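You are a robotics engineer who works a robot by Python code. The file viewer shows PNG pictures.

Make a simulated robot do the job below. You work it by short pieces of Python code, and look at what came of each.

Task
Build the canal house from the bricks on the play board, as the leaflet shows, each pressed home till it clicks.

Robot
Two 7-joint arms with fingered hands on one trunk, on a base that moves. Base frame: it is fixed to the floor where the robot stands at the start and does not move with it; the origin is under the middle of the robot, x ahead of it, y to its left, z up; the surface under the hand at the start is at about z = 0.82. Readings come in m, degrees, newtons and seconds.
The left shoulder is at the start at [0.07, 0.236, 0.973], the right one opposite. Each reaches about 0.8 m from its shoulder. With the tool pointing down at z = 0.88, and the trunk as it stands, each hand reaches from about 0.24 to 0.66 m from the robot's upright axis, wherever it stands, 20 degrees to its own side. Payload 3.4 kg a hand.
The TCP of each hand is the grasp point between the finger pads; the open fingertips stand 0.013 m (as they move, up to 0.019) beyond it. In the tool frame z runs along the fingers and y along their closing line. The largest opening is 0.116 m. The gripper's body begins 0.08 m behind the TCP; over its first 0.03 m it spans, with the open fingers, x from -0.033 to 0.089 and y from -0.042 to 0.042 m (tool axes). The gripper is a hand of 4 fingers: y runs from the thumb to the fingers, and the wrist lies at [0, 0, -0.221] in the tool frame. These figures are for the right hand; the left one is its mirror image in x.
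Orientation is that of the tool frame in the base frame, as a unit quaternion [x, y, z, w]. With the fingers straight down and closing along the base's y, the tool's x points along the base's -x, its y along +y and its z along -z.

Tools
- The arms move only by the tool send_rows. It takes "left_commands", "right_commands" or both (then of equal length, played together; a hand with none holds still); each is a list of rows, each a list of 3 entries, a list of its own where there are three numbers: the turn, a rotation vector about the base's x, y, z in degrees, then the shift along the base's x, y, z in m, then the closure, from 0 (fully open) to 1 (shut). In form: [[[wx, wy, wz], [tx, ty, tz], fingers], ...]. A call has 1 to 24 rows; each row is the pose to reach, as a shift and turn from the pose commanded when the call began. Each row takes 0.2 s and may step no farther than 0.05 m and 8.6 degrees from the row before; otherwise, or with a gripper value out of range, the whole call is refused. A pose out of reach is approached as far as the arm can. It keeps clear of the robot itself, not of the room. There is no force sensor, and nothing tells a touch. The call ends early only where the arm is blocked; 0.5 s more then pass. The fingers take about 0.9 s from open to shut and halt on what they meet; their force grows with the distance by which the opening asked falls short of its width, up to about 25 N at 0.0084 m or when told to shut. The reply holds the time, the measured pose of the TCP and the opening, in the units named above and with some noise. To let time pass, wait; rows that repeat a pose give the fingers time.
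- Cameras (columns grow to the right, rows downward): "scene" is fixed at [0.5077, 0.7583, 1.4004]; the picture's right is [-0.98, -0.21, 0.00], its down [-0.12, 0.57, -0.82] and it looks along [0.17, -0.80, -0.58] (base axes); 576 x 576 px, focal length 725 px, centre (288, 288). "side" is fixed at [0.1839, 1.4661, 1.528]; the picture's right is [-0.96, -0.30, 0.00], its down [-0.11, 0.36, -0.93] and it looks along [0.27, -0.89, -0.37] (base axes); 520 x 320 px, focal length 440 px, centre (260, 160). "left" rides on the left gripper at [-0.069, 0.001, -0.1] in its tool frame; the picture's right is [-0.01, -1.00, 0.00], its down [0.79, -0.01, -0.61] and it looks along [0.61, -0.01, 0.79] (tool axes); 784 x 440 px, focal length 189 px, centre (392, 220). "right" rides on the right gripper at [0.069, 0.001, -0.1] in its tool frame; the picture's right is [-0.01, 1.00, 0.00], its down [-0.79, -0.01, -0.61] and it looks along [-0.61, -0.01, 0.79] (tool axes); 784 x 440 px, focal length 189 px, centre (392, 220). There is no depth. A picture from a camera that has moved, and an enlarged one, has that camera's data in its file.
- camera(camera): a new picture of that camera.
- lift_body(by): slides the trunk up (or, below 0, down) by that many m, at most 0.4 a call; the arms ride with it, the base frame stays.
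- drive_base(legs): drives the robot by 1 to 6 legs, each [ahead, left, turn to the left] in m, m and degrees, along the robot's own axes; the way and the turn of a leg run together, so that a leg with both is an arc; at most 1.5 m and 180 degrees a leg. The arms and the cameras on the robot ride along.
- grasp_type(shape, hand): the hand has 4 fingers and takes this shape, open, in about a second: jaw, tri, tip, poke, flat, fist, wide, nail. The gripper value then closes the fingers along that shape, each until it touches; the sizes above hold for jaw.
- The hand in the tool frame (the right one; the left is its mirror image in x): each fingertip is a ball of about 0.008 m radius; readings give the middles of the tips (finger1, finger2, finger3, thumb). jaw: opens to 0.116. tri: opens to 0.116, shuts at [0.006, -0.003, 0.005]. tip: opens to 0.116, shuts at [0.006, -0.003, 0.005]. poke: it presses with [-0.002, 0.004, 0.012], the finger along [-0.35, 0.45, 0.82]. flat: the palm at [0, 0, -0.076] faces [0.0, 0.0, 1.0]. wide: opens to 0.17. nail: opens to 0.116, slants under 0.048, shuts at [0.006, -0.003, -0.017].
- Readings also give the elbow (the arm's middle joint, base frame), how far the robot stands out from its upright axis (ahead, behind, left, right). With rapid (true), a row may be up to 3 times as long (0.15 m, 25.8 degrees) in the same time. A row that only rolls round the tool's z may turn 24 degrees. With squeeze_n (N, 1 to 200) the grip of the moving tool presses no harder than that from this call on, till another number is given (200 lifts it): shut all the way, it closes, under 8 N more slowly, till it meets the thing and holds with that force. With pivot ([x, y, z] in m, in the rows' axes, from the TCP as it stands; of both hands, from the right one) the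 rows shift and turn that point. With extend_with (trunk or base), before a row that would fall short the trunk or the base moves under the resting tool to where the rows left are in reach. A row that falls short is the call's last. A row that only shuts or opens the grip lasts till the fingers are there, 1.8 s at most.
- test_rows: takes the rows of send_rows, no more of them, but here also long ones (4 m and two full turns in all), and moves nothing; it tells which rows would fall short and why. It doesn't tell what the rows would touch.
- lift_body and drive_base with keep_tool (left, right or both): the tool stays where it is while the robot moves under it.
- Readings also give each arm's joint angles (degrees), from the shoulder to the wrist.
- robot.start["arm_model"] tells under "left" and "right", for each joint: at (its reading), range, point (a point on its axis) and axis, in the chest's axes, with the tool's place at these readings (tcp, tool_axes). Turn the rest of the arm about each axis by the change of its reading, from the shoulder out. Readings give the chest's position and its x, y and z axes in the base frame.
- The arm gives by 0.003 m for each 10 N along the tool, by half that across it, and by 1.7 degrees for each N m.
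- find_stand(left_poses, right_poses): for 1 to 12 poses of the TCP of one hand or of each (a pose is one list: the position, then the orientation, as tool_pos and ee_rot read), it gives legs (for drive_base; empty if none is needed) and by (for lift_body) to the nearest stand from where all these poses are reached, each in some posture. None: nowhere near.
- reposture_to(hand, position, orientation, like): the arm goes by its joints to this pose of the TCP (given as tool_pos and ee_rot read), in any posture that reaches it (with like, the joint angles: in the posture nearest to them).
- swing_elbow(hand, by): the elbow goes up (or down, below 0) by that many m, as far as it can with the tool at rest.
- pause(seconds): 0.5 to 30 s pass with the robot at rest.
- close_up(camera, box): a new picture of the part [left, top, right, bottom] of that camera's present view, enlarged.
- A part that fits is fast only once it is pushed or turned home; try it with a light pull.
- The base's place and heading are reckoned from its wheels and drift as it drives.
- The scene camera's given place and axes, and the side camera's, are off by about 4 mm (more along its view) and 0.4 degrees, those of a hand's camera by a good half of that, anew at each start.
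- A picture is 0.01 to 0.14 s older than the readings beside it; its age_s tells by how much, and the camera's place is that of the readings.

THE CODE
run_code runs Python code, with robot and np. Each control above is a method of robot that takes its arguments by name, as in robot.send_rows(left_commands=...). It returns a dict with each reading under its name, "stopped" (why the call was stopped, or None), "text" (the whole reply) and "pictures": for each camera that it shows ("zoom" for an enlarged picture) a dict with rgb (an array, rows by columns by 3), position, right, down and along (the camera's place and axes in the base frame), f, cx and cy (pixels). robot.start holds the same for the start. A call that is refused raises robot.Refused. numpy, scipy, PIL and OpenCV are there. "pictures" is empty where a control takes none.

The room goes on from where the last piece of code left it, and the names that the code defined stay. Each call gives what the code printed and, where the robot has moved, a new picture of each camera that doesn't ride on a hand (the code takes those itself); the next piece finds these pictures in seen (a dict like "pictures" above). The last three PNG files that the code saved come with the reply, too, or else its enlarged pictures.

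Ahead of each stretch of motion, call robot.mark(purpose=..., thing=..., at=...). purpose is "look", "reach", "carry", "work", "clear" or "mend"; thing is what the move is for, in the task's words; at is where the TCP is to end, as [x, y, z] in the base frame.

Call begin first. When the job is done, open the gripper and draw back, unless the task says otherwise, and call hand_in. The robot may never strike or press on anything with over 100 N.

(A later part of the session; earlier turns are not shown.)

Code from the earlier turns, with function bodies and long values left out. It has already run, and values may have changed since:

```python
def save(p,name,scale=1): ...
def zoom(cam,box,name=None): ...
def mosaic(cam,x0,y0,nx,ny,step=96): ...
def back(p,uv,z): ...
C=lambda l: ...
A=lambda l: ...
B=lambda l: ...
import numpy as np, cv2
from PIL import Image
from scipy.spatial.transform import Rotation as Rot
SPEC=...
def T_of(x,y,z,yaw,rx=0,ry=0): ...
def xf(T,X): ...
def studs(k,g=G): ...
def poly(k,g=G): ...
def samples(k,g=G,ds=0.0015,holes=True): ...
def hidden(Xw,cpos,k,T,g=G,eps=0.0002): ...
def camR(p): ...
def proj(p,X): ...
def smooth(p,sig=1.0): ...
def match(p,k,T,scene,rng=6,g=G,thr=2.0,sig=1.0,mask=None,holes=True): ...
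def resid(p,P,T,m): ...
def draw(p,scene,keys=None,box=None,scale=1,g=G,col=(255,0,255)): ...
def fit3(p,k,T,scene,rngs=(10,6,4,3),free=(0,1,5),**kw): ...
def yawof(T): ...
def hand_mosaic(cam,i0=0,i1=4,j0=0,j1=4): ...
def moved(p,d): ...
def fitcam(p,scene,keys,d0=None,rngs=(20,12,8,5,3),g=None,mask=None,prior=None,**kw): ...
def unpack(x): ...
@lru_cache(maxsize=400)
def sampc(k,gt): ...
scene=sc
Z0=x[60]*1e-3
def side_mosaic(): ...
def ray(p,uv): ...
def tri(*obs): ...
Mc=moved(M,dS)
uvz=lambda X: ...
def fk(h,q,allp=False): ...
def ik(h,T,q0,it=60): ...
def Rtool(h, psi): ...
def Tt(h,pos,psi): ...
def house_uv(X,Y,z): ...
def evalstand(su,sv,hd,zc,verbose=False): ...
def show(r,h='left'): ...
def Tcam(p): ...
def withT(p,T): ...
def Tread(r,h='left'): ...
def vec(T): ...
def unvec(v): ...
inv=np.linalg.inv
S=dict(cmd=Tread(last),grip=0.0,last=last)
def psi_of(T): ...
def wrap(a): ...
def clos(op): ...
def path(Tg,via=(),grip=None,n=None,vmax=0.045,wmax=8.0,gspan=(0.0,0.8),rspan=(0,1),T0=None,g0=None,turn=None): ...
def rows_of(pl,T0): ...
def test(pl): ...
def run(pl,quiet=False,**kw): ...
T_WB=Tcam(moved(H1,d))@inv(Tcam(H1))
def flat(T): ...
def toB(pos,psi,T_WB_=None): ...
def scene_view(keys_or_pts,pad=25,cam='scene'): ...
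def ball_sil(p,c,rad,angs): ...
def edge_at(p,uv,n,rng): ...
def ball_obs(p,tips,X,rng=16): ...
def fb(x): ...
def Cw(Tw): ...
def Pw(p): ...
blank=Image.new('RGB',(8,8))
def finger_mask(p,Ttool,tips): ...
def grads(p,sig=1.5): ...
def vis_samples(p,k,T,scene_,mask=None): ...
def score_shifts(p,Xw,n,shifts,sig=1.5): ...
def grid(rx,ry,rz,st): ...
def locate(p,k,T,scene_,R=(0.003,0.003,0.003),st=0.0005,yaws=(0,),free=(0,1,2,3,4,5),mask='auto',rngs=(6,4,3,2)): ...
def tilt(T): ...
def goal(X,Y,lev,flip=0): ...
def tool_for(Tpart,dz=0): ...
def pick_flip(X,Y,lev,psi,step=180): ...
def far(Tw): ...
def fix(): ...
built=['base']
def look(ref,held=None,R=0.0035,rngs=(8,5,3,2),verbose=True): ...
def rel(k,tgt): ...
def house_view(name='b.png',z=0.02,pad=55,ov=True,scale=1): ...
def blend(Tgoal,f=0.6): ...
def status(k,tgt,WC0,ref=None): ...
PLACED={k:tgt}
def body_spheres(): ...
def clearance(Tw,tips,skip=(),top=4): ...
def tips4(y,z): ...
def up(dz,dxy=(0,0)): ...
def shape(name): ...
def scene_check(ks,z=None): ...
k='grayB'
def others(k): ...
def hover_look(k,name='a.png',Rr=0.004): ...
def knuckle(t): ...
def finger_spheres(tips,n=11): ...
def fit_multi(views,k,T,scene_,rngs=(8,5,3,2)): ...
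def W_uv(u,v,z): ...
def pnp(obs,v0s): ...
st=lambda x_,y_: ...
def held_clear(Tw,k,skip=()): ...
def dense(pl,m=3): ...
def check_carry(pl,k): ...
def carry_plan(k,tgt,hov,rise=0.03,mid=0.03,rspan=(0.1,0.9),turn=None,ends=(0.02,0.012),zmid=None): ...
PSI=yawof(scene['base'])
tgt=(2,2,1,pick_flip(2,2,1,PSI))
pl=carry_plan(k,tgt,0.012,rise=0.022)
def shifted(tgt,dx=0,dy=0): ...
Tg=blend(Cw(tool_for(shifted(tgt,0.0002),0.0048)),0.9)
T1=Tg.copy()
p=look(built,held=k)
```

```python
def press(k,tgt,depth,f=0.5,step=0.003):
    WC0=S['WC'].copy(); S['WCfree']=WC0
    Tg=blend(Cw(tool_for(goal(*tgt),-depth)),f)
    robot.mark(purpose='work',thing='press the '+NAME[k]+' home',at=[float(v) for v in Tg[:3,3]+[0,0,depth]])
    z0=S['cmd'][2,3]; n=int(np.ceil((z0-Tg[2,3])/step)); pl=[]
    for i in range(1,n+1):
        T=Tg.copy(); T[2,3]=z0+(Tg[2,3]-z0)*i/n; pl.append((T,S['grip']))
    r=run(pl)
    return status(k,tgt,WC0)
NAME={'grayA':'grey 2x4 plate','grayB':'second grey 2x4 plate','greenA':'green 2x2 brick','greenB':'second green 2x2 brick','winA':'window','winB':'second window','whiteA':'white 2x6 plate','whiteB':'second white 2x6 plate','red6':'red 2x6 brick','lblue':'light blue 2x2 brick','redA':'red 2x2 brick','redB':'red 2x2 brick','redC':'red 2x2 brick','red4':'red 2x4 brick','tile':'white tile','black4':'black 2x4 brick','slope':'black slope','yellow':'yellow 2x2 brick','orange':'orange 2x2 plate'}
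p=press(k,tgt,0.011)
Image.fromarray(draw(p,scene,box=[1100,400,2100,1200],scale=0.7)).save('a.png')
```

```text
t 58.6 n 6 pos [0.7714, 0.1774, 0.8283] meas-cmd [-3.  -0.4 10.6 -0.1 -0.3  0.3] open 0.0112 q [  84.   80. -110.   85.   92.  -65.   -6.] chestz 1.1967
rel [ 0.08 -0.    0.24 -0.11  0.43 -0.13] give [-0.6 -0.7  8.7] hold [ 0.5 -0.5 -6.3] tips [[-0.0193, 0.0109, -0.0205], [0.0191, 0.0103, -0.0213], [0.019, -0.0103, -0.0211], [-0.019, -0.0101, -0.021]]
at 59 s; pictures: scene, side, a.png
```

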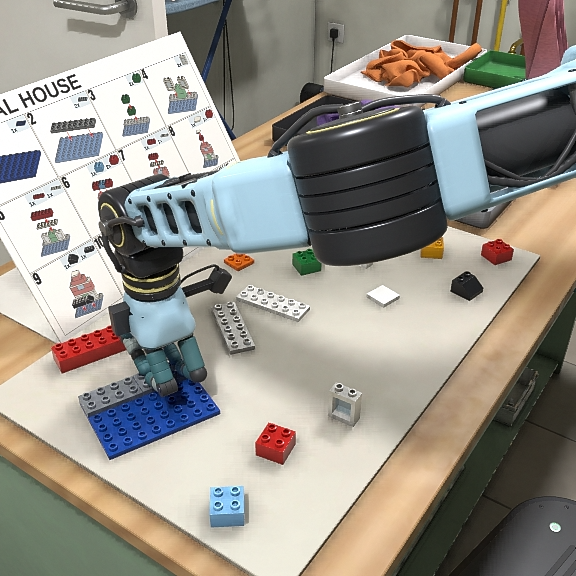

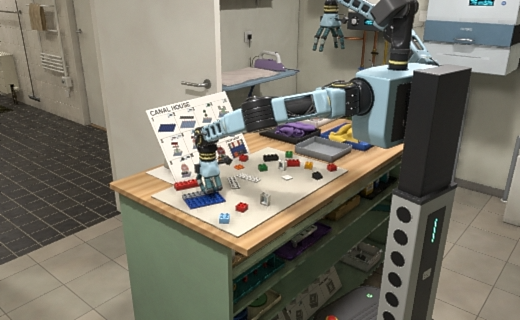

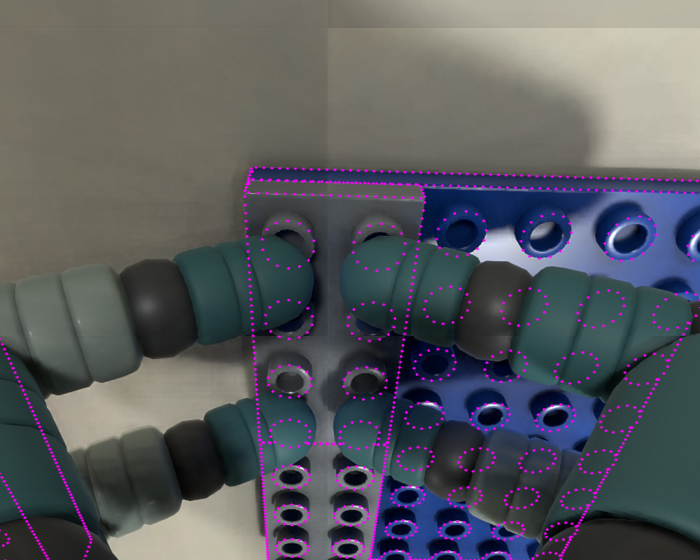

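```python
def seated(k,tgt):
    PLACED[k]=tgt; scene[k]=goal(*tgt)
    if k not in built: built.append(k)
    S['WC']=S['WCfree']
seated(k,tgt)
Tg=up(0.07,(-0.02,-0.03))
robot.mark(purpose='clear',thing=NAME[k],at=[float(v) for v in Tg[:3,3]])
pl=[(up(0.007),1.0),(up(0.015),clos(0.02))]
pl+=path(Tg,via=[S['cmd'][:3,3]+[0,0,0.035]],T0=pl[-1][0],g0=pl[-1][1],grip=clos(0.07),gspan=(0,1.0),vmax=0.03)
r=run(pl,squeeze_n=25)
shape('tip')
Sv=scene_check(['grayA','grayB']); Image.fromarray(draw(Sv,scene,keys=[],scale=0.7)).save('a.png')
```

```text
t 60.2 n 5 pos [0.7522, 0.1501, 0.8883] meas-cmd [-2.2  2.3  0.6  0.  -0.2  0.3] open 0.0816 q [  89.   85. -104.   97.   88.  -76.    2.] chestz 1.196
tip 61.1 None [[-0.0188, 0.0633, 0.0046], [0.0185, 0.0615, 0.0059], [0.0188, -0.0622, 0.0063], [-0.0192, -0.0655, 0.0044]]
base moved [ 3.89 -6.94  2.77] 0.42 317
numpy/_core/fromnumeric.py:3860: RuntimeWarning: Mean of empty slice.
  return _methods._mean(a, axis=axis, dtype=dtype,
numpy/_core/_methods.py:144: RuntimeWarning: invalid value encountered in scalar divide
  ret = ret.dtype.type(ret / rcount)
  grayA height over seat mm -3.25 err nan 0
  grayB height over seat mm -3.34 err 0.34 2
at 61 s; pictures: scene, side, a.png
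```

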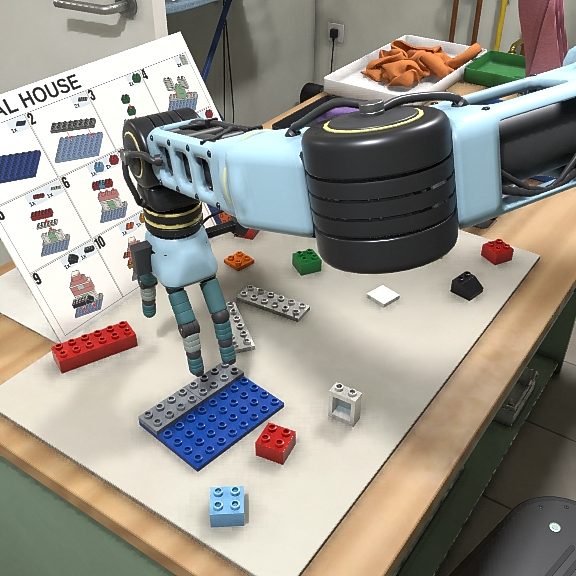

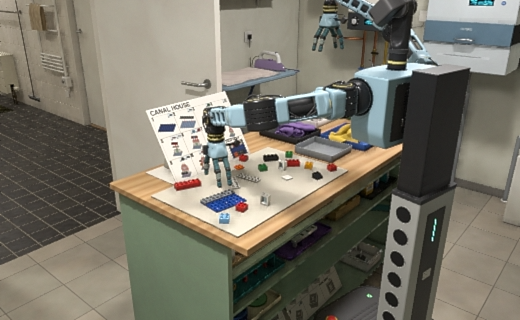

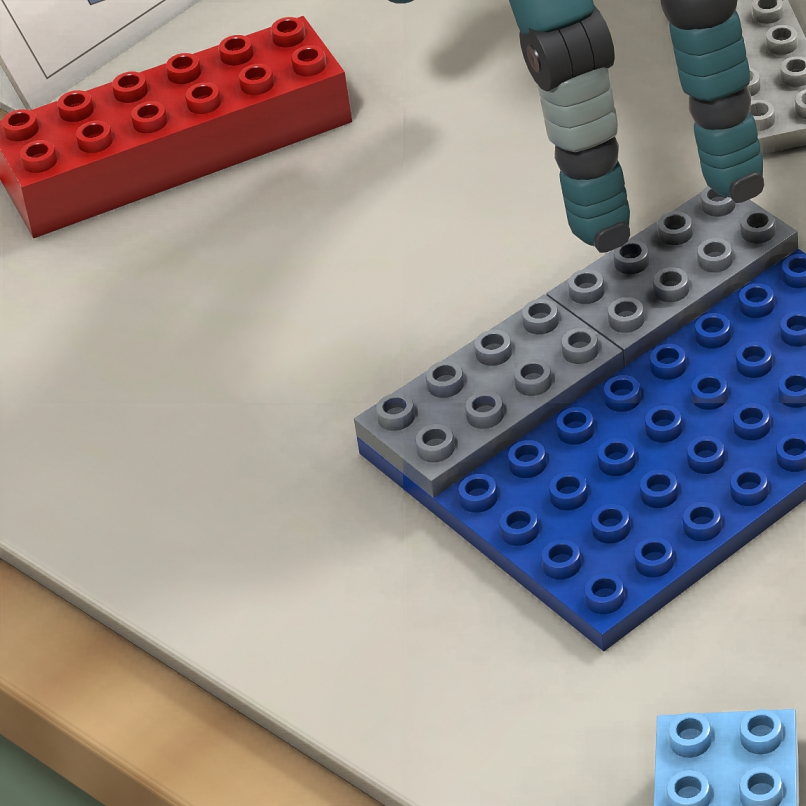

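```python
Sv=withT(mosaic('scene',96,288,3,3),Tcam(Mc)); smooth(Sv); grads(Sv); Sv['mask']=finger_mask(Sv,T_WB@Tread(S['last']),S['last']['left_fingertips'])
X=back(Mc,np.array([[139.5,424],[197,468],[283,403]])*6,Z0+0.0064); print(X)
ex=X[2]-X[1]; c=(X[0]+X[2])/2
old=scene['base'].copy()
scene['base']=T_of(c[0],c[1],Z0,np.arctan2(ex[1],ex[0]))
for q in PLACED: scene[q]=goal(*PLACED[q])
Sv2=scene_check(['grayA','grayB'])
print(scene['base'][:3,3],uvz(scene['base'][:3,3]),yawof(scene['base']),np.linalg.norm(scene['base'][:3,3]-old[:3,3]))
for q in ['redA','lblue','winA','whiteA']:
    T,e,n=locate(Sv,q,scene[q],scene,R=(0.003,0.003,0),free=(0,1,5)); print(q,vec(inv(scene[q])@T)[[0,1,5]].round(2),round(e,2),n,'in house frame',((inv(scene['base'])@T)[:3,3]*1e3).round())
Image.fromarray(draw(Sv,scene,scale=0.7)).save('a.png')
```

```text
[[0.7767 0.2494 0.8344]
 [0.6974 0.2942 0.8344]
 [0.6331 0.1852 0.8344]]
base moved [ 1.73  1.5  -0.27] 0.19 1205
  grayA height over seat mm 0.07 err 0.33 401
  grayB height over seat mm 0.13 err 0.22 358
[0.7053 0.2151 0.828 ] [0.571  0.4666 0.828 ] -120.81469547244181 0.06472099787788697
redA [-0.13 -0.06 -0.01] 0.2 259 in house frame [ 12. -84.   0.]
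lblue [ 0.01 -0.11  0.02] 0.3 261 in house frame [ -77. -106.    0.]
winA [ 0.1  -0.24  0.13] 0.19 197 in house frame [  97. -106.    0.]
whiteA [ 0.05  0.05 -0.01] 0.14 227 in house frame [120.  96.   0.]
at 61 s; pictures: a.png
```

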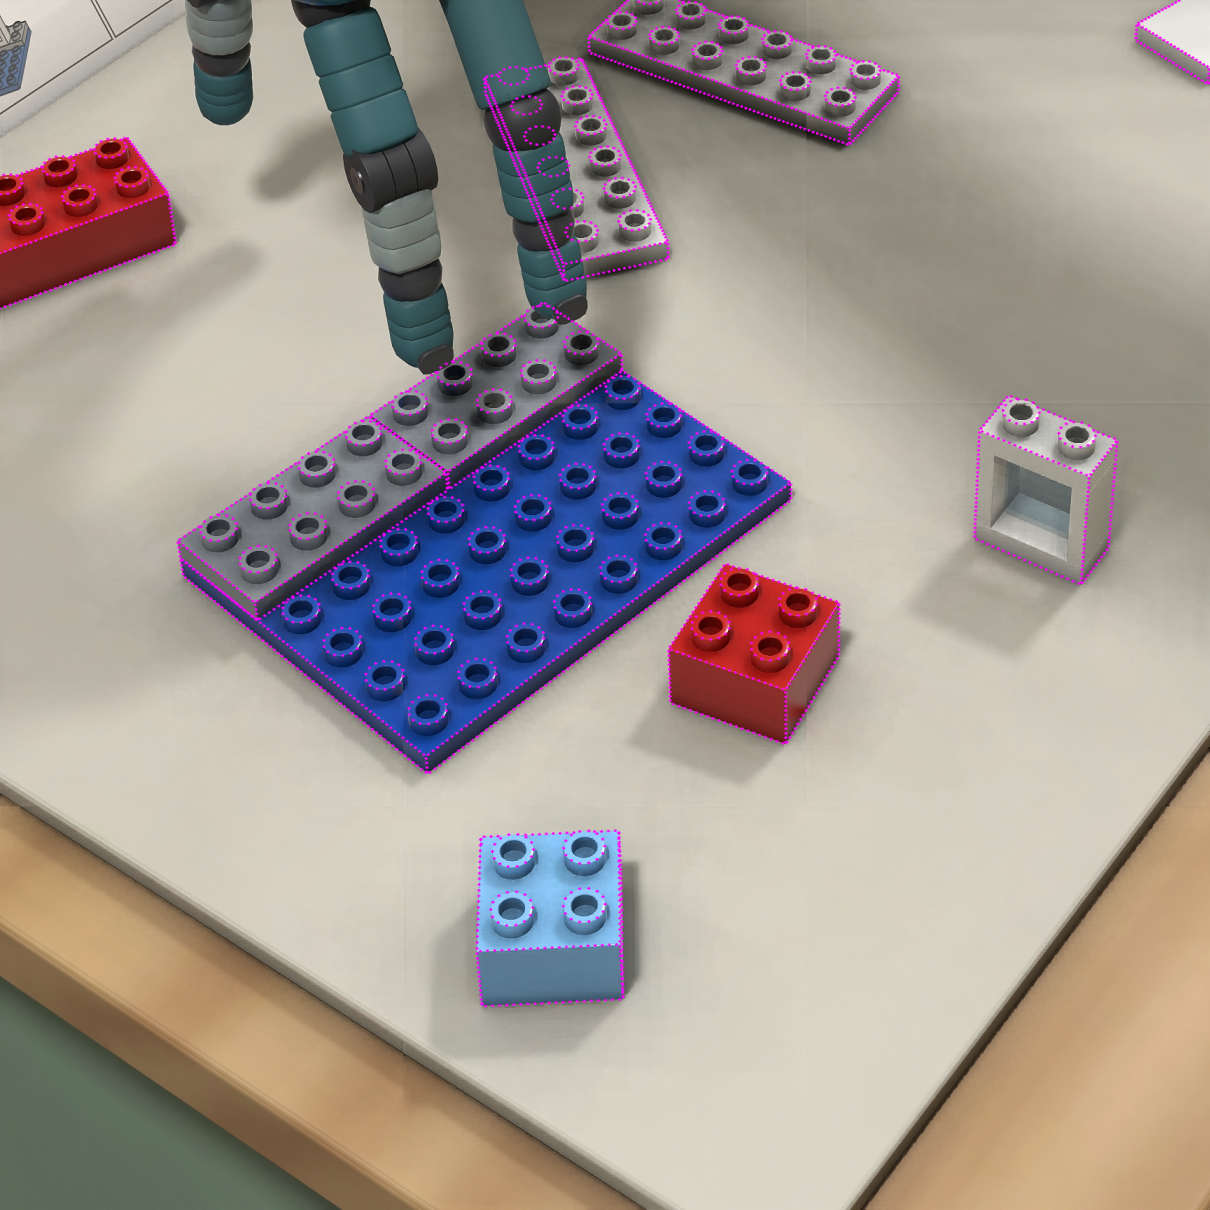

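```python
def grasp_pose(k,psi,xoff,h,along=0.0):
    """tool pose with the part's centre at tool x=xoff, TCP h over the board"""
    T=Tt('left',[0,0,0],psi); T[:3,3]=scene[k][:3,3]-T[:3,0]*xoff; T[2,3]=Z0+h; return T
def near_psi(k,psi,step): return yawof(scene[k])+step*round((psi-yawof(scene[k]))/step)
def tips_at(op): return tips4(op/2+0.008,0.005)
def reach_plan(Tw,op,rise=0.0,zmid=None,gspan=(0,0.7),rspan=(0,0.9),turn=None,start=None,g0=None):
    Tg=far(Tw); T0=S['cmd'] if start is None else start; c=T0[:3,3]; e=Tg[:3,3]; d=(e-c)*[1,1,0]; L_=np.linalg.norm(d); d/=L_
    b=e-d*min(0.02,L_/4)+[0,0,0.018]; via=[]
    a=c
    if rise>0: a=c+d*min(0.012,L_/5)+[0,0,rise]; via.append(a)
    m=(a+b)/2; m[2]=(max(a[2],b[2])+0.004 if abs(a[2]-b[2])<0.04 else max(a[2],b[2])-0.005) if zmid is None else zmid
    return path(Tg,via=via+[m,b],grip=clos(op),gspan=gspan,rspan=rspan,turn=turn,T0=T0,g0=g0)
def check_reach(pl,skip=(),nail=False):
    gs=np.repeat([g for T,g in pl],3); Ts=[S['WC']@T for T in dense(pl)]
    def tp(g):
        op=0.116*(1-g)
        return tips4(op/2+0.005,np.interp(op,[0.042,0.07,0.116],[-0.015,0.0026,0.005])) if nail else tips_at(op)
    cl=[clearance(T,tp(g),skip=skip,top=1)[0] for T,g in zip(Ts,gs)]
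    print('rows',len(pl),'| hand',min(cl),'at',int(np.argmin([c[0] for c in cl]))//3,'|',test(pl).split('\n')[0])
PSI=yawof(scene['base'])
k='greenA'; psi=near_psi(k,PSI,90); print(psi)
print(clearance(grasp_pose(k,psi,-0.019,0.019),tips_at(0.044),skip=[k]))
pl=reach_plan(grasp_pose(k,psi,-0.019,0.046),0.044); check_reach(pl)
robot.mark(purpose='reach',thing=NAME[k],at=[float(v) for v in pl[-1][0][:3,3]-[0,0,0.027]])
r=run(pl); print(r['left_fingertips'])
p=hover_look(k)
```

```text
-144.85753980069148
[(21.7, 'orange'), (29.5, 'whiteB'), (45.3, 'black4'), (54.0, 'redB')]
rows 8 | hand (17.0, 'greenA') at 7 | every row is in reach
t 63.3 n 8 pos [0.6738, -0.0817, 0.8725] meas-cmd [-2.2  1.6  0.7 -0.1  0.1  0.1] open 0.0437 q [  88.   52. -104.  100.   86.  -74.   28.] chestz 1.1942
[[-0.0185, 0.0284, 0.005], [0.0187, 0.028, 0.0048], [0.019, -0.0294, 0.0045], [-0.0194, -0.0296, 0.0043]]
look: shift mm [-1.58  0.42 -0.85] deg [-0.45 -0.16  0.14] err 0.31 1494 W [ 0.675  -0.0855  0.8721] -144.68 W-read [ 0.9 -0.8 -1.7]
greenA moved [ 0.02 -0.    0.13] err 0.26 234 in tool [-17.6   0.8  44.2]
at 63 s; pictures: scene, side, a.png
```

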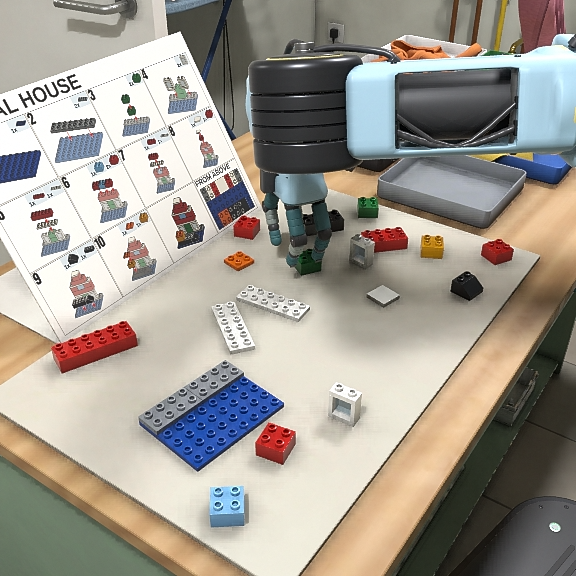

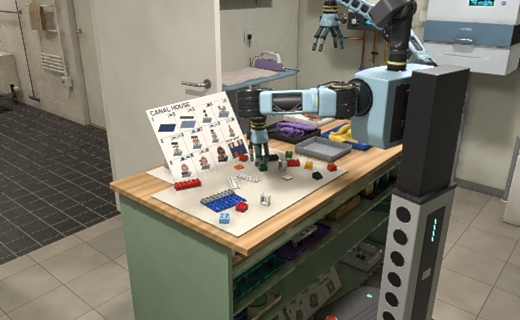

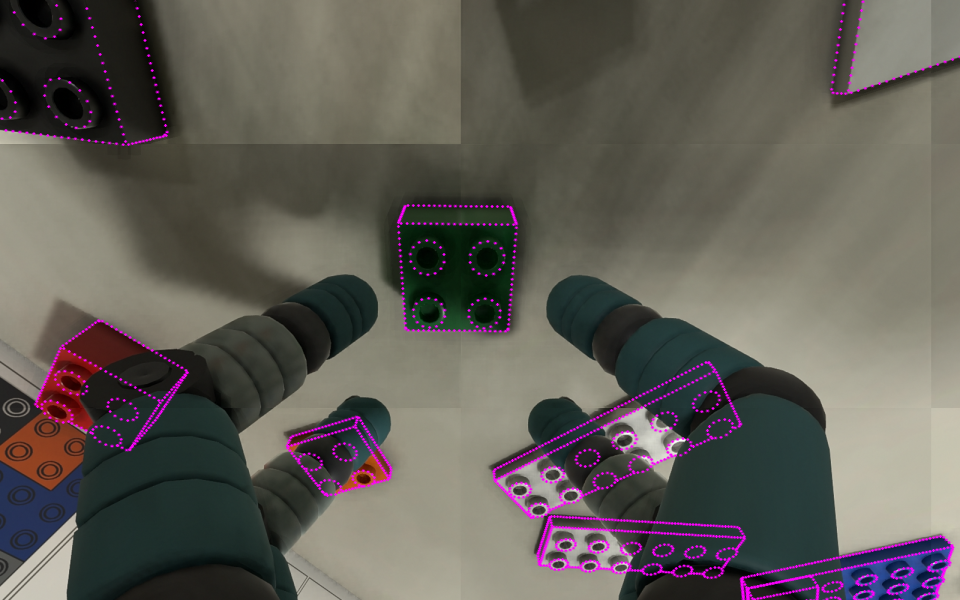

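```python
def grasp(k,psi,xoff,h,op,lift=0.012,sq=25):
    psi=near_psi(k,psi,90); Tw=grasp_pose(k,psi,xoff,h); Tg=Cw(Tw); g0=S['grip']
    pl=path(Tg,n=3)+[(Tg,g0)]
    r=run(pl,quiet=True,squeeze_n=sq)
    r=run([(Tg,clos(op))]); print(r['left_fingertips'])
    S['hold']=inv(Tw)@scene[k]
    robot.mark(purpose='carry',thing=NAME[k],at=[float(v) for v in Tg[:3,3]+[0,0,lift]])
    if lift:
        r=run(path(up(lift),n=2)); print(r['left_fingertips'])
    p=look(others(k)+built,held=k); print('height',round((scene[k][2,3]-Z0)*1e3,1),'tilt',tilt(scene[k]).round(2)); fix()
    Image.fromarray(draw(p,scene,box=[1100,300,2100,1100],scale=0.7)).save('a.png')
    return p
p=grasp(k,psi,-0.019,0.0195,0.021)
```

```text
t 65.7 n 1 pos [0.6741, -0.0821, 0.8479] meas-cmd [-3.6  1.1  0.7  0.1 -0.1  0.4] open 0.0207 q [  85.   51. -105.   97.   84.  -72.   28.] chestz 1.1942
[[-0.019, 0.0187, 0.0035], [0.0187, 0.0059, -0.0005], [0.0191, -0.0047, -0.0004], [-0.0193, -0.0181, 0.0039]]
t 66.7 n 2 pos [0.6749, -0.0827, 0.8596] meas-cmd [-2.8  0.5  0.4  0.1 -0.1  0.3] open 0.0194 q [  86.   51. -104.   98.   84.  -73.   28.] chestz 1.1942
[[-0.0185, 0.0192, 0.0048], [0.0191, 0.0161, 0.0041], [0.0191, -0.0136, 0.004], [-0.0191, -0.0187, 0.0044]]
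look: shift mm [ 0.53 -1.34  0.55] deg [ 0.27 -0.27  0.02] err 0.35 1614 W [ 0.6776 -0.0863  0.8605] -144.71 W-read [ 2.4 -0.6 -0.4]
held: moved in hand [-0.34  0.42  1.4 ] hold [-19.34   0.42  20.9 ] err 0.19 197
height 11.5 tilt [-0.28 -0.47]
at 67 s; pictures: scene, side, a.png
```

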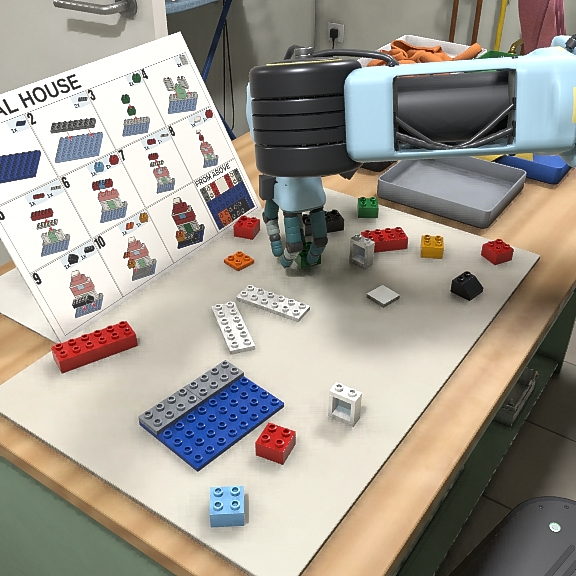

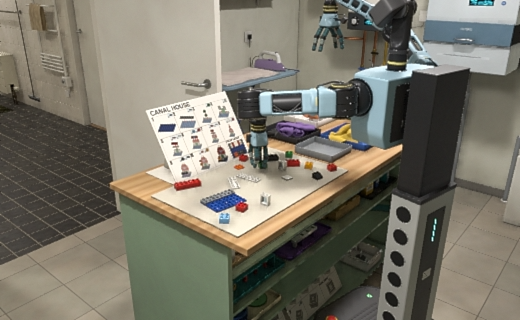

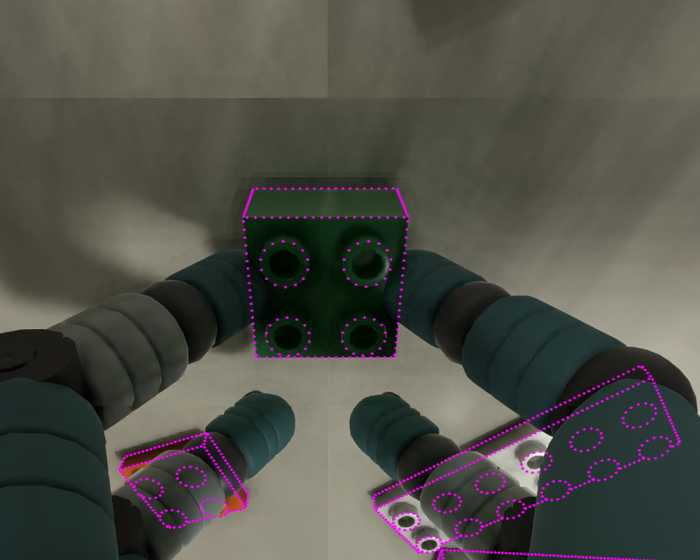

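```python
def align(k,tgt,dz,f=0.75,dx=0,dy=0):
    Tg=blend(Cw(tool_for(shifted(tgt,dx,dy),dz)),f)
    run(path(Tg,n=2),quiet=True)
    p=look(built,held=k,verbose=False); print('rel',rel(k,tgt),'hold',(S['hold'][:3,3]*1e3).round(1)); return p
def carry(k,tgt,hov=0.012,pl=None,**kw):
    if pl is None: pl=carry_plan(k,tgt,hov,**kw); check_carry(pl,k)
    robot.mark(purpose='carry',thing=NAME[k],at=[float(v) for v in pl[-1][0][:3,3]-[0,0,hov]])
    run(pl); p=look(built,held=k); print('rel',rel(k,tgt))
    Image.fromarray(draw(p,scene,box=[900,100,2300,1200],scale=0.6)).save('a.png'); return p
tgt=(0,2,2,pick_flip(0,2,2,PSI,90))
p=carry(k,tgt,rise=0.025)
p=align(k,tgt,0.0052)
```

```text
rows 10 | hand (20.4, 'grayA') | part [50.7, 48.2, 34.7, 38.5, 40.4, 39.8, 32.0, 28.8, 17.4, 8.1] | every row is in reach
t 69.3 n 10 pos [0.7393, 0.2208, 0.8726] meas-cmd [-0.8  1.9  0.2  0.1  0.1 -0. ] open 0.0192 q [  86.   95. -103.   98.   88.  -73.    6.] chestz 1.1939
look: shift mm [ 2.84  1.29 -0.79] deg [ 0.1   0.21 -0.21] err 0.33 1078 W [0.7442 0.2168 0.8733] -121.26 W-read [ 2.  -0.4 -0.7]
held: moved in hand [ 0.08 -0.24  0.3 ] hold [-19.26   0.18  21.2 ] err 0.31 205
rel [-2.27  0.28 11.28 -1.07  0.31  0.12]
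rel [-0.23 -0.66  5.4  -0.24 -0.13  0.09] hold [-19.3   0.2  21.2]
at 70 s; pictures: scene, side, a.png
```

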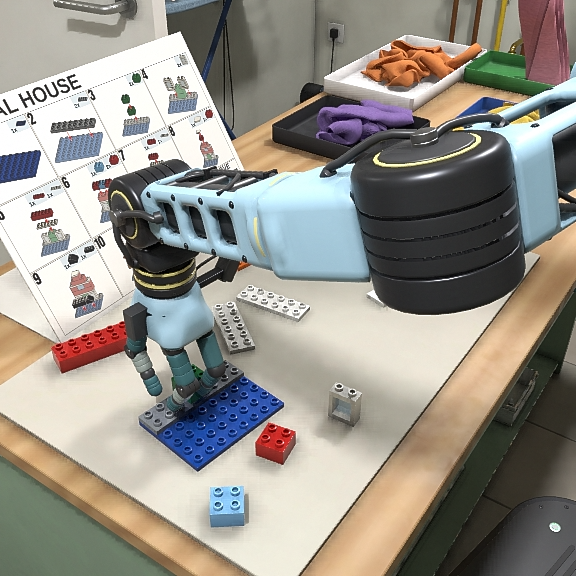

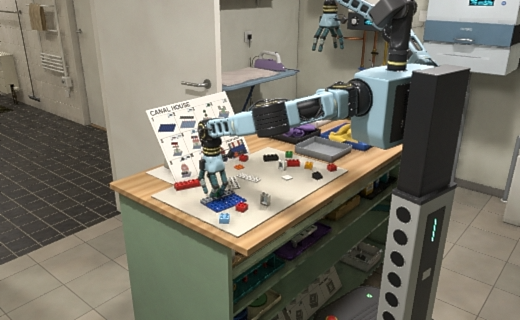

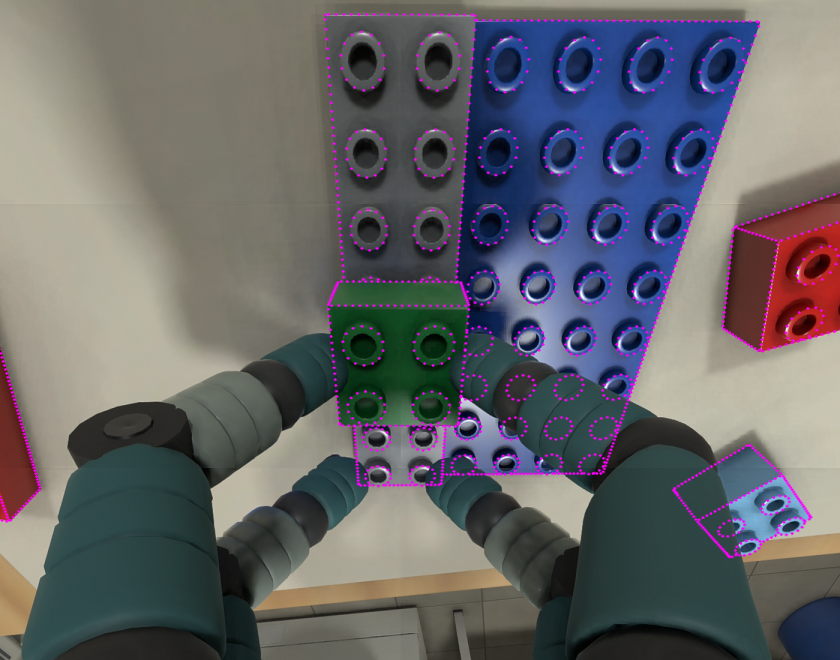

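```python
p=press(k,tgt,0.005,f=0.7)
Image.fromarray(draw(p,scene,box=[1100,300,2100,1100],scale=0.7)).save('a.png')
```

```text
t 71.3 n 4 pos [0.7368, 0.2186, 0.8566] meas-cmd [-2.3  1.3  0.7  0.  -0.   0.2] open 0.0201 q [  84.   95. -104.   98.   87.  -69.    7.] chestz 1.1942
rel [-0.13 -0.16  3.24 -0.16  1.18  0.12] give [-0.7 -0.9  1.2] hold [-18.1   0.4  14.2] tips [[-0.0182, 0.0202, 0.0046], [0.0192, 0.0168, 0.0049], [0.0193, -0.0163, 0.0045], [-0.0198, -0.0198, 0.0054]]
at 71 s; pictures: scene, side, a.png
```

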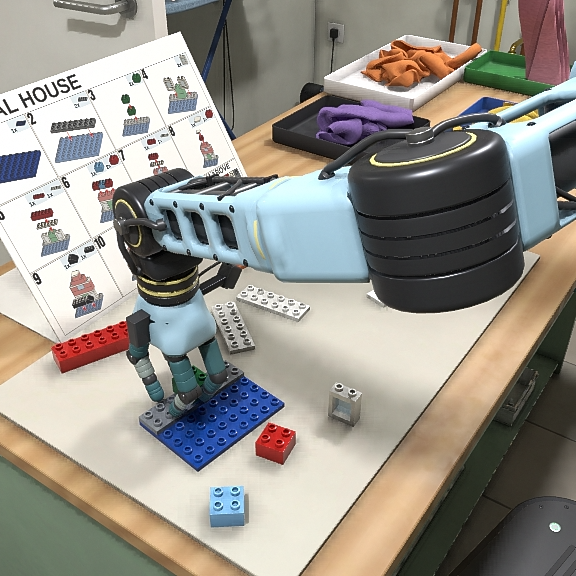

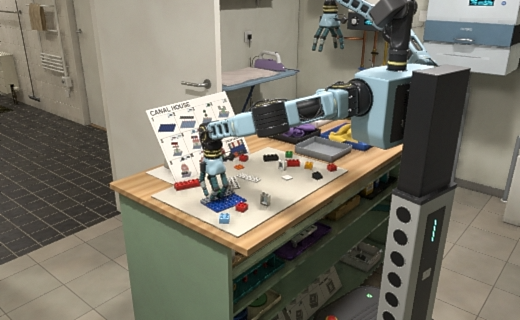

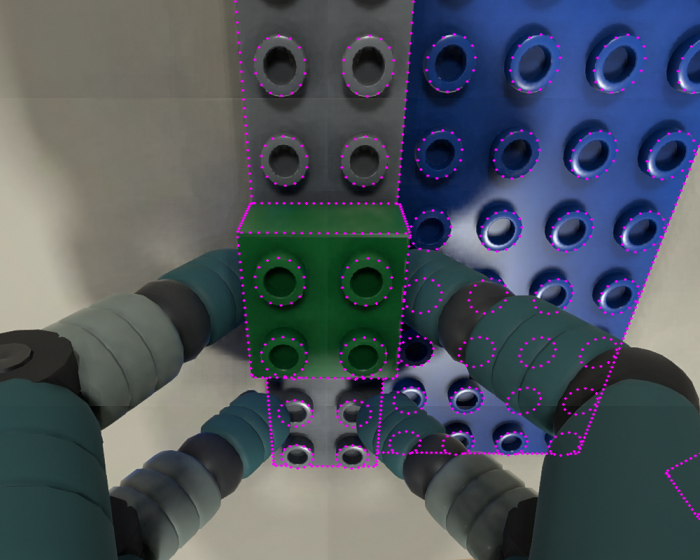

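```python
def press_pose(tgt,k,xoff,dpsi,h,dx=0,dy=0,psi0=None):
    """tool pose with the part's centre at tool x=xoff; nails h above the seated part's stud tops"""
    Gt=shifted(tgt,dx,dy); T=Tt('left',[0,0,0],(yawof(scene['base']) if psi0 is None else psi0)+dpsi)
    T[:3,3]=Gt[:3,3]-T[:3,0]*xoff; T[2,3]=Gt[2,3]+SPEC[k][2]*0.0064+(0.0042 if k!='tile' else 0)+S.get('tipz',0.0153)+h; return T
def over_top(k,tgt,xoff,dpsi,op_rel=0.037,h=0.0055,**kw):
    S['WC']=S['WCfree']
    Tg=Cw(press_pose(tgt,k,xoff,dpsi,h,**kw)); T0=S['cmd'].copy(); dz=Tg[2,3]-T0[2,3]
    robot.mark(purpose='work',thing='press the '+NAME[k]+' home',at=[float(v) for v in Tg[:3,3]-[0,0,h]])
    T1=up(dz*0.55); T2=up(dz)
    pl=[(up(0.001),clos(op_rel)),(T1,clos(op_rel)),(T2,clos(op_rel))]+path(Tg,T0=T2,g0=clos(op_rel),grip=1.0,gspan=(0,1),wmax=8.4)
    r=run(pl); print(r['left_fingertips'])
    p=look(built,verbose=False); S['WCfree']=S['WC'].copy()
    T,e,n=locate(p,k,shifted(tgt)@T_of(0,0,0.003,0),{q:v for q,v in scene.items() if q!=k},R=(0.002,0.002,0.003)); scene[k]=T
    print('rel',rel(k,tgt),round(e,2),n,'tool off',((S['W'][:3,3]-press_pose(tgt,k,xoff,dpsi,h,**kw)[:3,3])*1e3).round(1))
    return p
def push(k,tgt,xoff,dpsi,depth,f=0.7,step=0.004,**kw):
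    S['WC']=S['WCfree']; Tg=Cw(press_pose(tgt,k,xoff,dpsi,-depth,**kw))
    if f<1: Tg=blend(Tg,f)
    z0=S['cmd'][2,3]; n=int(np.ceil((z0-Tg[2,3])/step)); pl=[]
    for i in range(1,n+1):
        T=Tg.copy(); T[2,3]=z0+(Tg[2,3]-z0)*i/n; pl.append((T,S['grip']))
    r=run(pl)
    p=look(built,verbose=False)
    T,e,n=locate(p,k,shifted(tgt)@T_of(0,0,0.0015,0),{q:v for q,v in scene.items() if q!=k},R=(0.001,0.001,0.003)); scene[k]=T
    print('rel',rel(k,tgt),round(e,2),n,'give',((S['W'][:3,3]-(S['WCfree']@S['cmd'])[:3,3])*1e3).round(1),'TCP over stud tops',round((S['W'][2,3]-T[2,3]-SPEC[k][2]*0.0064-0.0042)*1e3,1),r['left_fingertips'])
    Image.fromarray(draw(p,scene,box=[1100,300,2100,1100],scale=0.7)).save('a.png')
    return p
p=over_top(k,tgt,-0.019,20)
Image.fromarray(draw(p,scene,box=[1100,300,2100,1100],scale=0.7)).save('a.png')
Sv=scene_view(np.array([scene[k][:3,3]+[0,0,0.025]]),pad=40); Image.fromarray(Sv['rgb']).resize((900,900),Image.LANCZOS).save('b.png')
```

```text
t 73.0 n 6 pos [0.7319, 0.2213, 0.8843] meas-cmd [-1.1  2.1  0.4 -0.1  0.1 -0. ] open 0.0027 q [  84.   98. -100.  101.   88.  -74.   27.] chestz 1.1941
[[-0.0192, 0.0112, 0.0055], [0.0191, 0.0096, 0.0036], [0.0188, -0.0079, 0.0054], [-0.0185, -0.0087, 0.0051]]
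rel [-0.02  0.02  3.37  0.12  0.95 -0.24] 0.31 159 tool off [-1.9 -0.  -0.4]
at 73 s; pictures: scene, side, a.png, b.png
```

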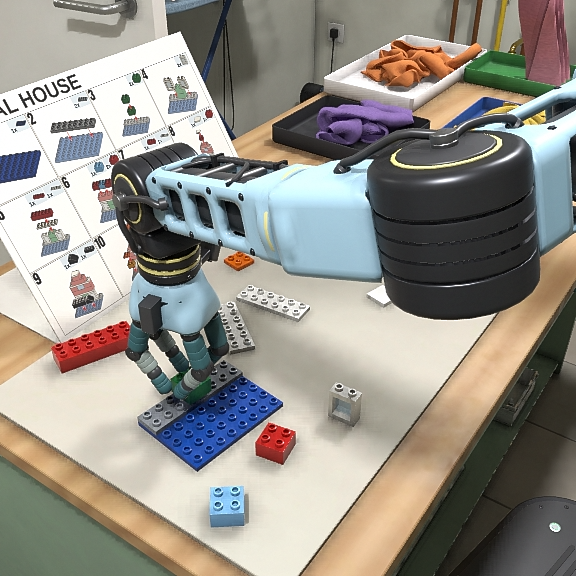

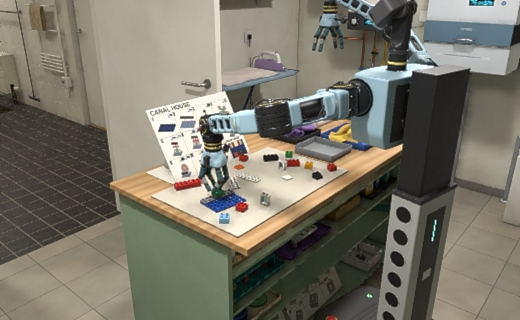

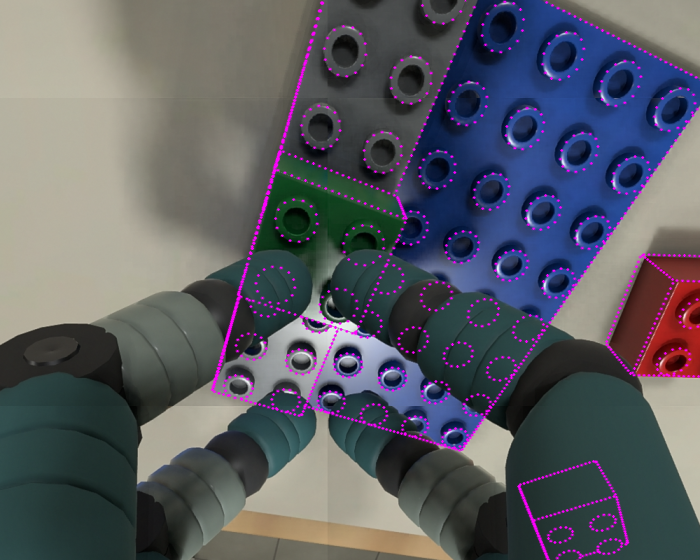

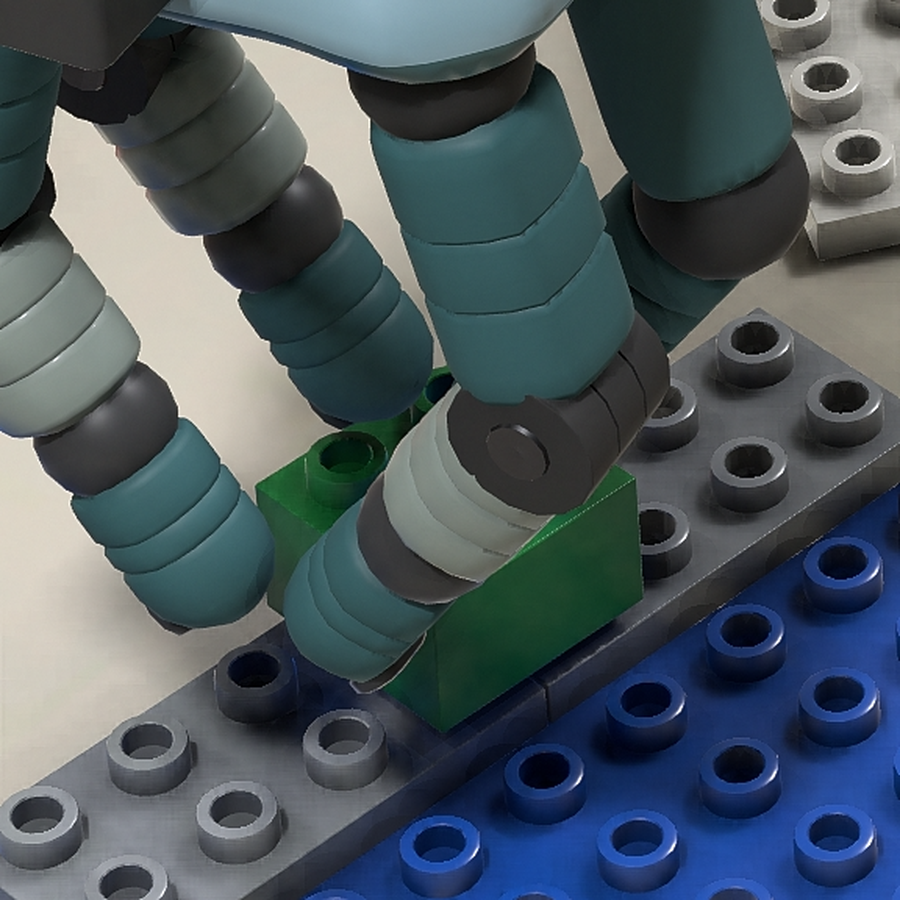

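```python
p=push(k,tgt,-0.019,20,0.006,f=0.8,step=0.003)
Sv=scene_view(np.array([scene[k][:3,3]+[0,0,0.025]]),pad=40); Image.fromarray(Sv['rgb']).resize((900,900),Image.LANCZOS).save('b.png')
```

```text
t 74.2 n 4 pos [0.7327, 0.2205, 0.8782] meas-cmd [-1.9  1.3  5.4 -0.2 -0.1  0.1] open 0.0 q [  84.   97. -101.  100.   88.  -73.   28.] chestz 1.1943
rel [ 0.08  0.07  1.86 -0.58  1.73  0.13] 0.19 144 give [ 0.5 -0.7  5.5] TCP over stud tops 13.0 [[-0.0186, 0.0062, 0.0036], [0.0196, 0.0059, 0.0039], [0.0188, -0.004, 0.003], [-0.0192, -0.0032, 0.0028]]
at 74 s; pictures: scene, side, a.png, b.png
```

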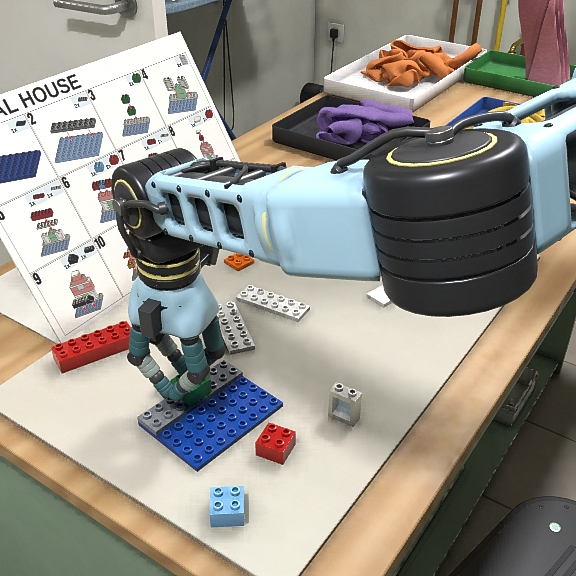

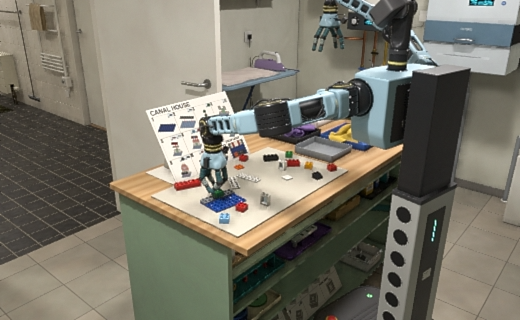

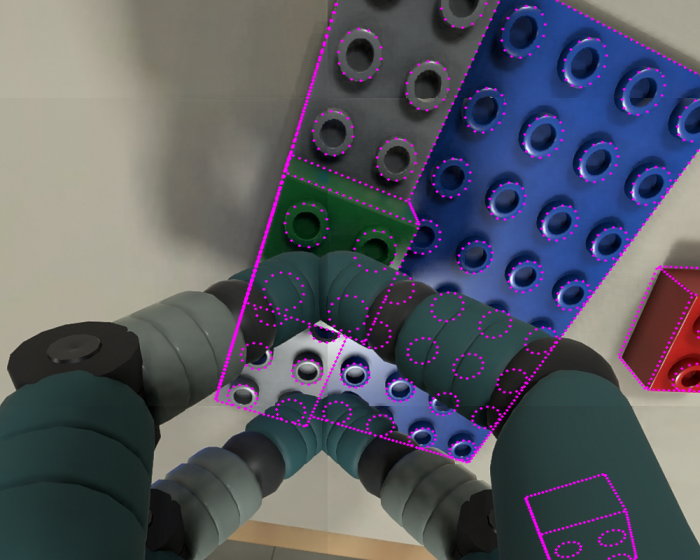

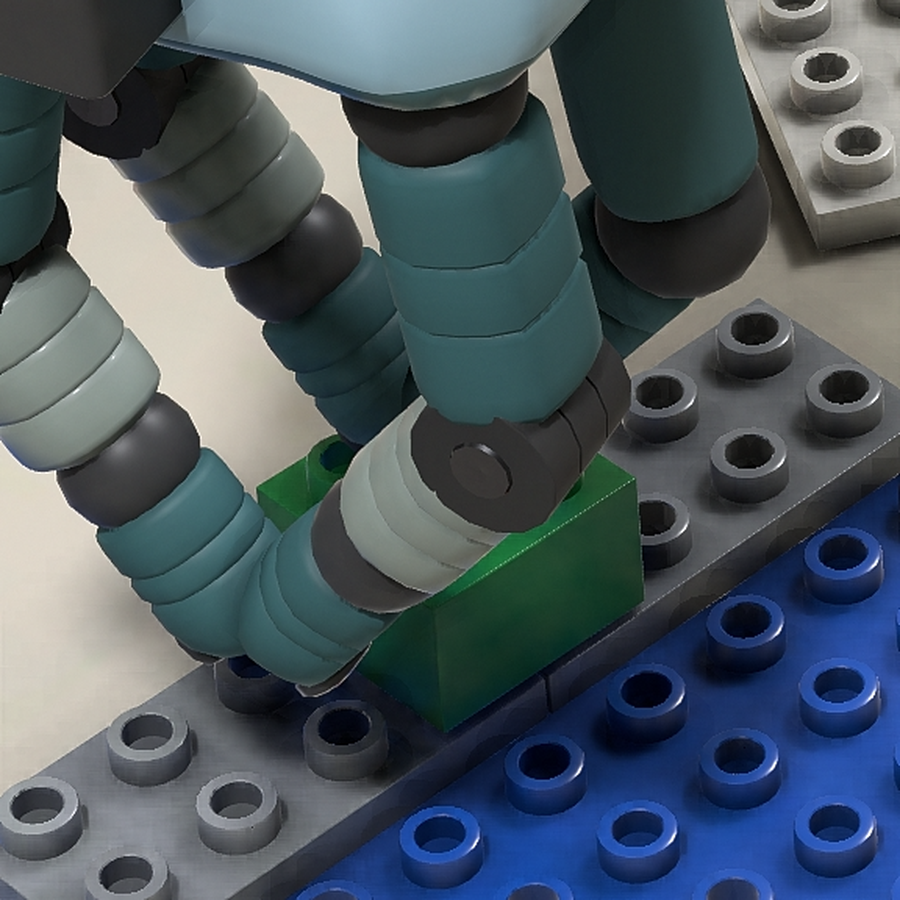

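```python
p=push(k,tgt,-0.019,20,0.0095,f=0.0,step=0.002)
```

```text
t 74.8 n 2 pos [0.7337, 0.2195, 0.8758] meas-cmd [-0.9  0.3  6.5 -0.2  0.   0.1] open 0.0 q [  83.   96. -101.  100.   88.  -72.   28.] chestz 1.1946
rel [-0.04 -0.27  0.62 -3.22  0.19 -0.1 ] 0.24 120 give [-0.3 -0.7  6.7] TCP over stud tops 11.8 [[-0.0186, 0.0062, 0.0036], [0.0196, 0.0059, 0.0039], [0.0188, -0.004, 0.003], [-0.0192, -0.0032, 0.0028]]
at 75 s; pictures: scene, side, a.png
```

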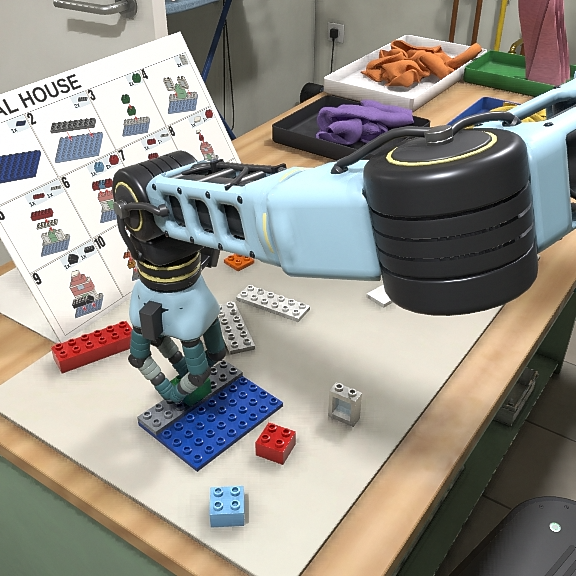

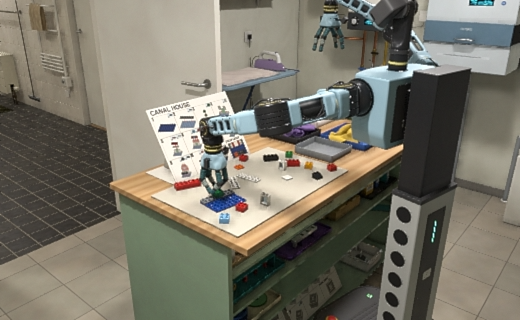

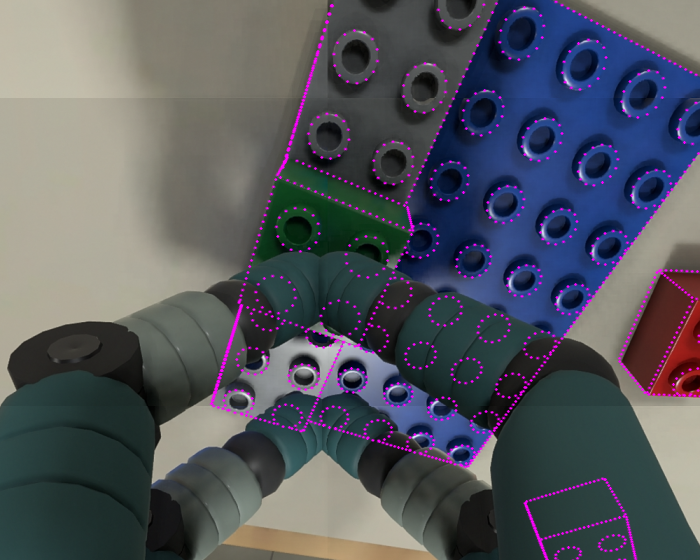

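```python
Sv=scene_view(np.array([scene[k][:3,3]+[0,0,0.02]]),pad=40); smooth(Sv); grads(Sv)
Sv['mask']=finger_mask(Sv,S['W'],S['last']['left_fingertips'])
Image.fromarray(Sv['rgb'][150:500,130:480]).resize((900,900),Image.LANCZOS).save('b.png')
Tb,e,n=locate(Sv,'base',scene['base'],scene,R=(0.003,0.003,0),free=(0,1,2,3,4,5)); print('base',vec(inv(scene['base'])@Tb).round(2),e,n)
p=look(built,verbose=False)
T,e,n=locate(p,k,shifted(tgt)@T_of(0,0,0.0005,0),{q:v for q,v in scene.items() if q!=k},R=(0.001,0.001,0.003)); scene[k]=T; print(rel(k,tgt),e,n)
```

```text
base [-1.2   0.2   0.88 -0.   -0.04  0.43] 0.15474950782103697 340
[-0.04 -0.27  0.63 -3.25  0.17 -0.1 ] 0.23271315625218564 120
at 75 s; pictures: b.png
```

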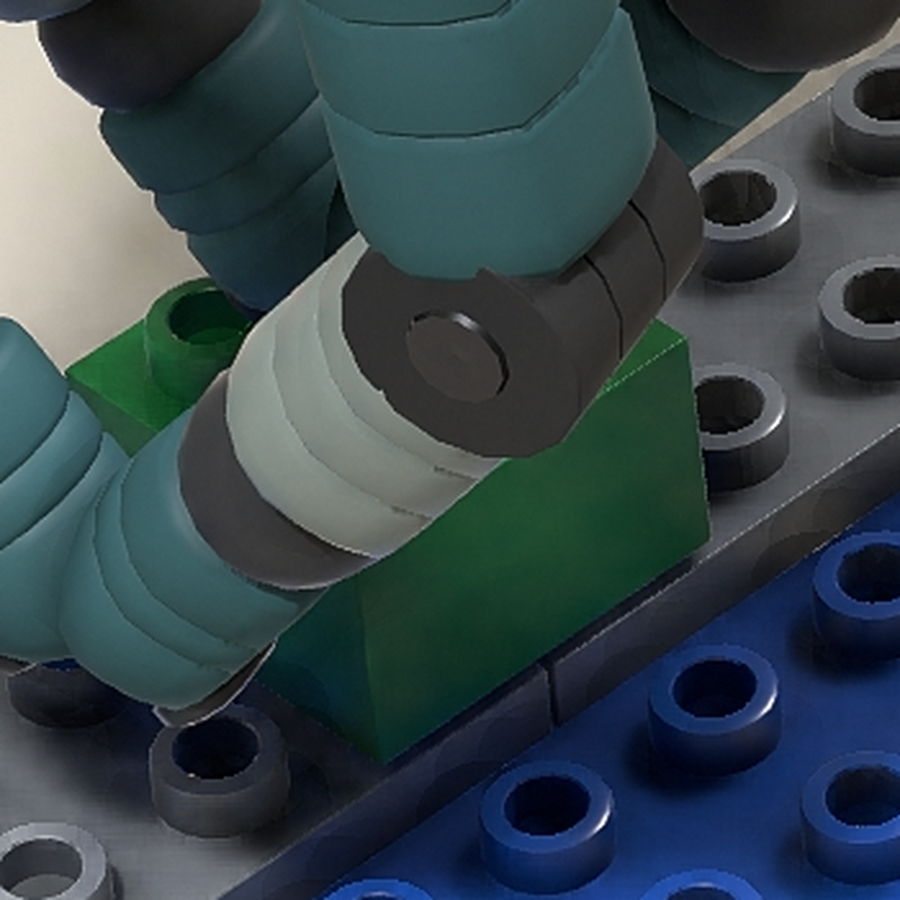

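```python
p=push(k,tgt,-0.019,20,0.0135,f=0.0,step=0.002)
Sv=scene_view(np.array([scene[k][:3,3]+[0,0,0.02]]),pad=40)
Image.fromarray(Sv['rgb'][150:500,130:480]).resize((900,900),Image.LANCZOS).save('b.png')
```

```text
t 75.5 n 2 pos [0.7316, 0.2205, 0.8754] meas-cmd [-3.   1.3 10.1 -0.4 -0.1  0.1] open 0.0 q [  83.   96. -101.   99.   88.  -72.   27.] chestz 1.1942
rel [ 0.02  0.07 -0.18 -0.14 -0.24 -0.7 ] 0.3 139 give [-0.8 -0.4  9.6] TCP over stud tops 11.6 [[-0.0186, 0.0047, 0.0039], [0.0196, 0.0059, 0.0039], [0.0188, -0.004, 0.003], [-0.0193, -0.0044, 0.0028]]
at 75 s; pictures: scene, side, a.png, b.png
```

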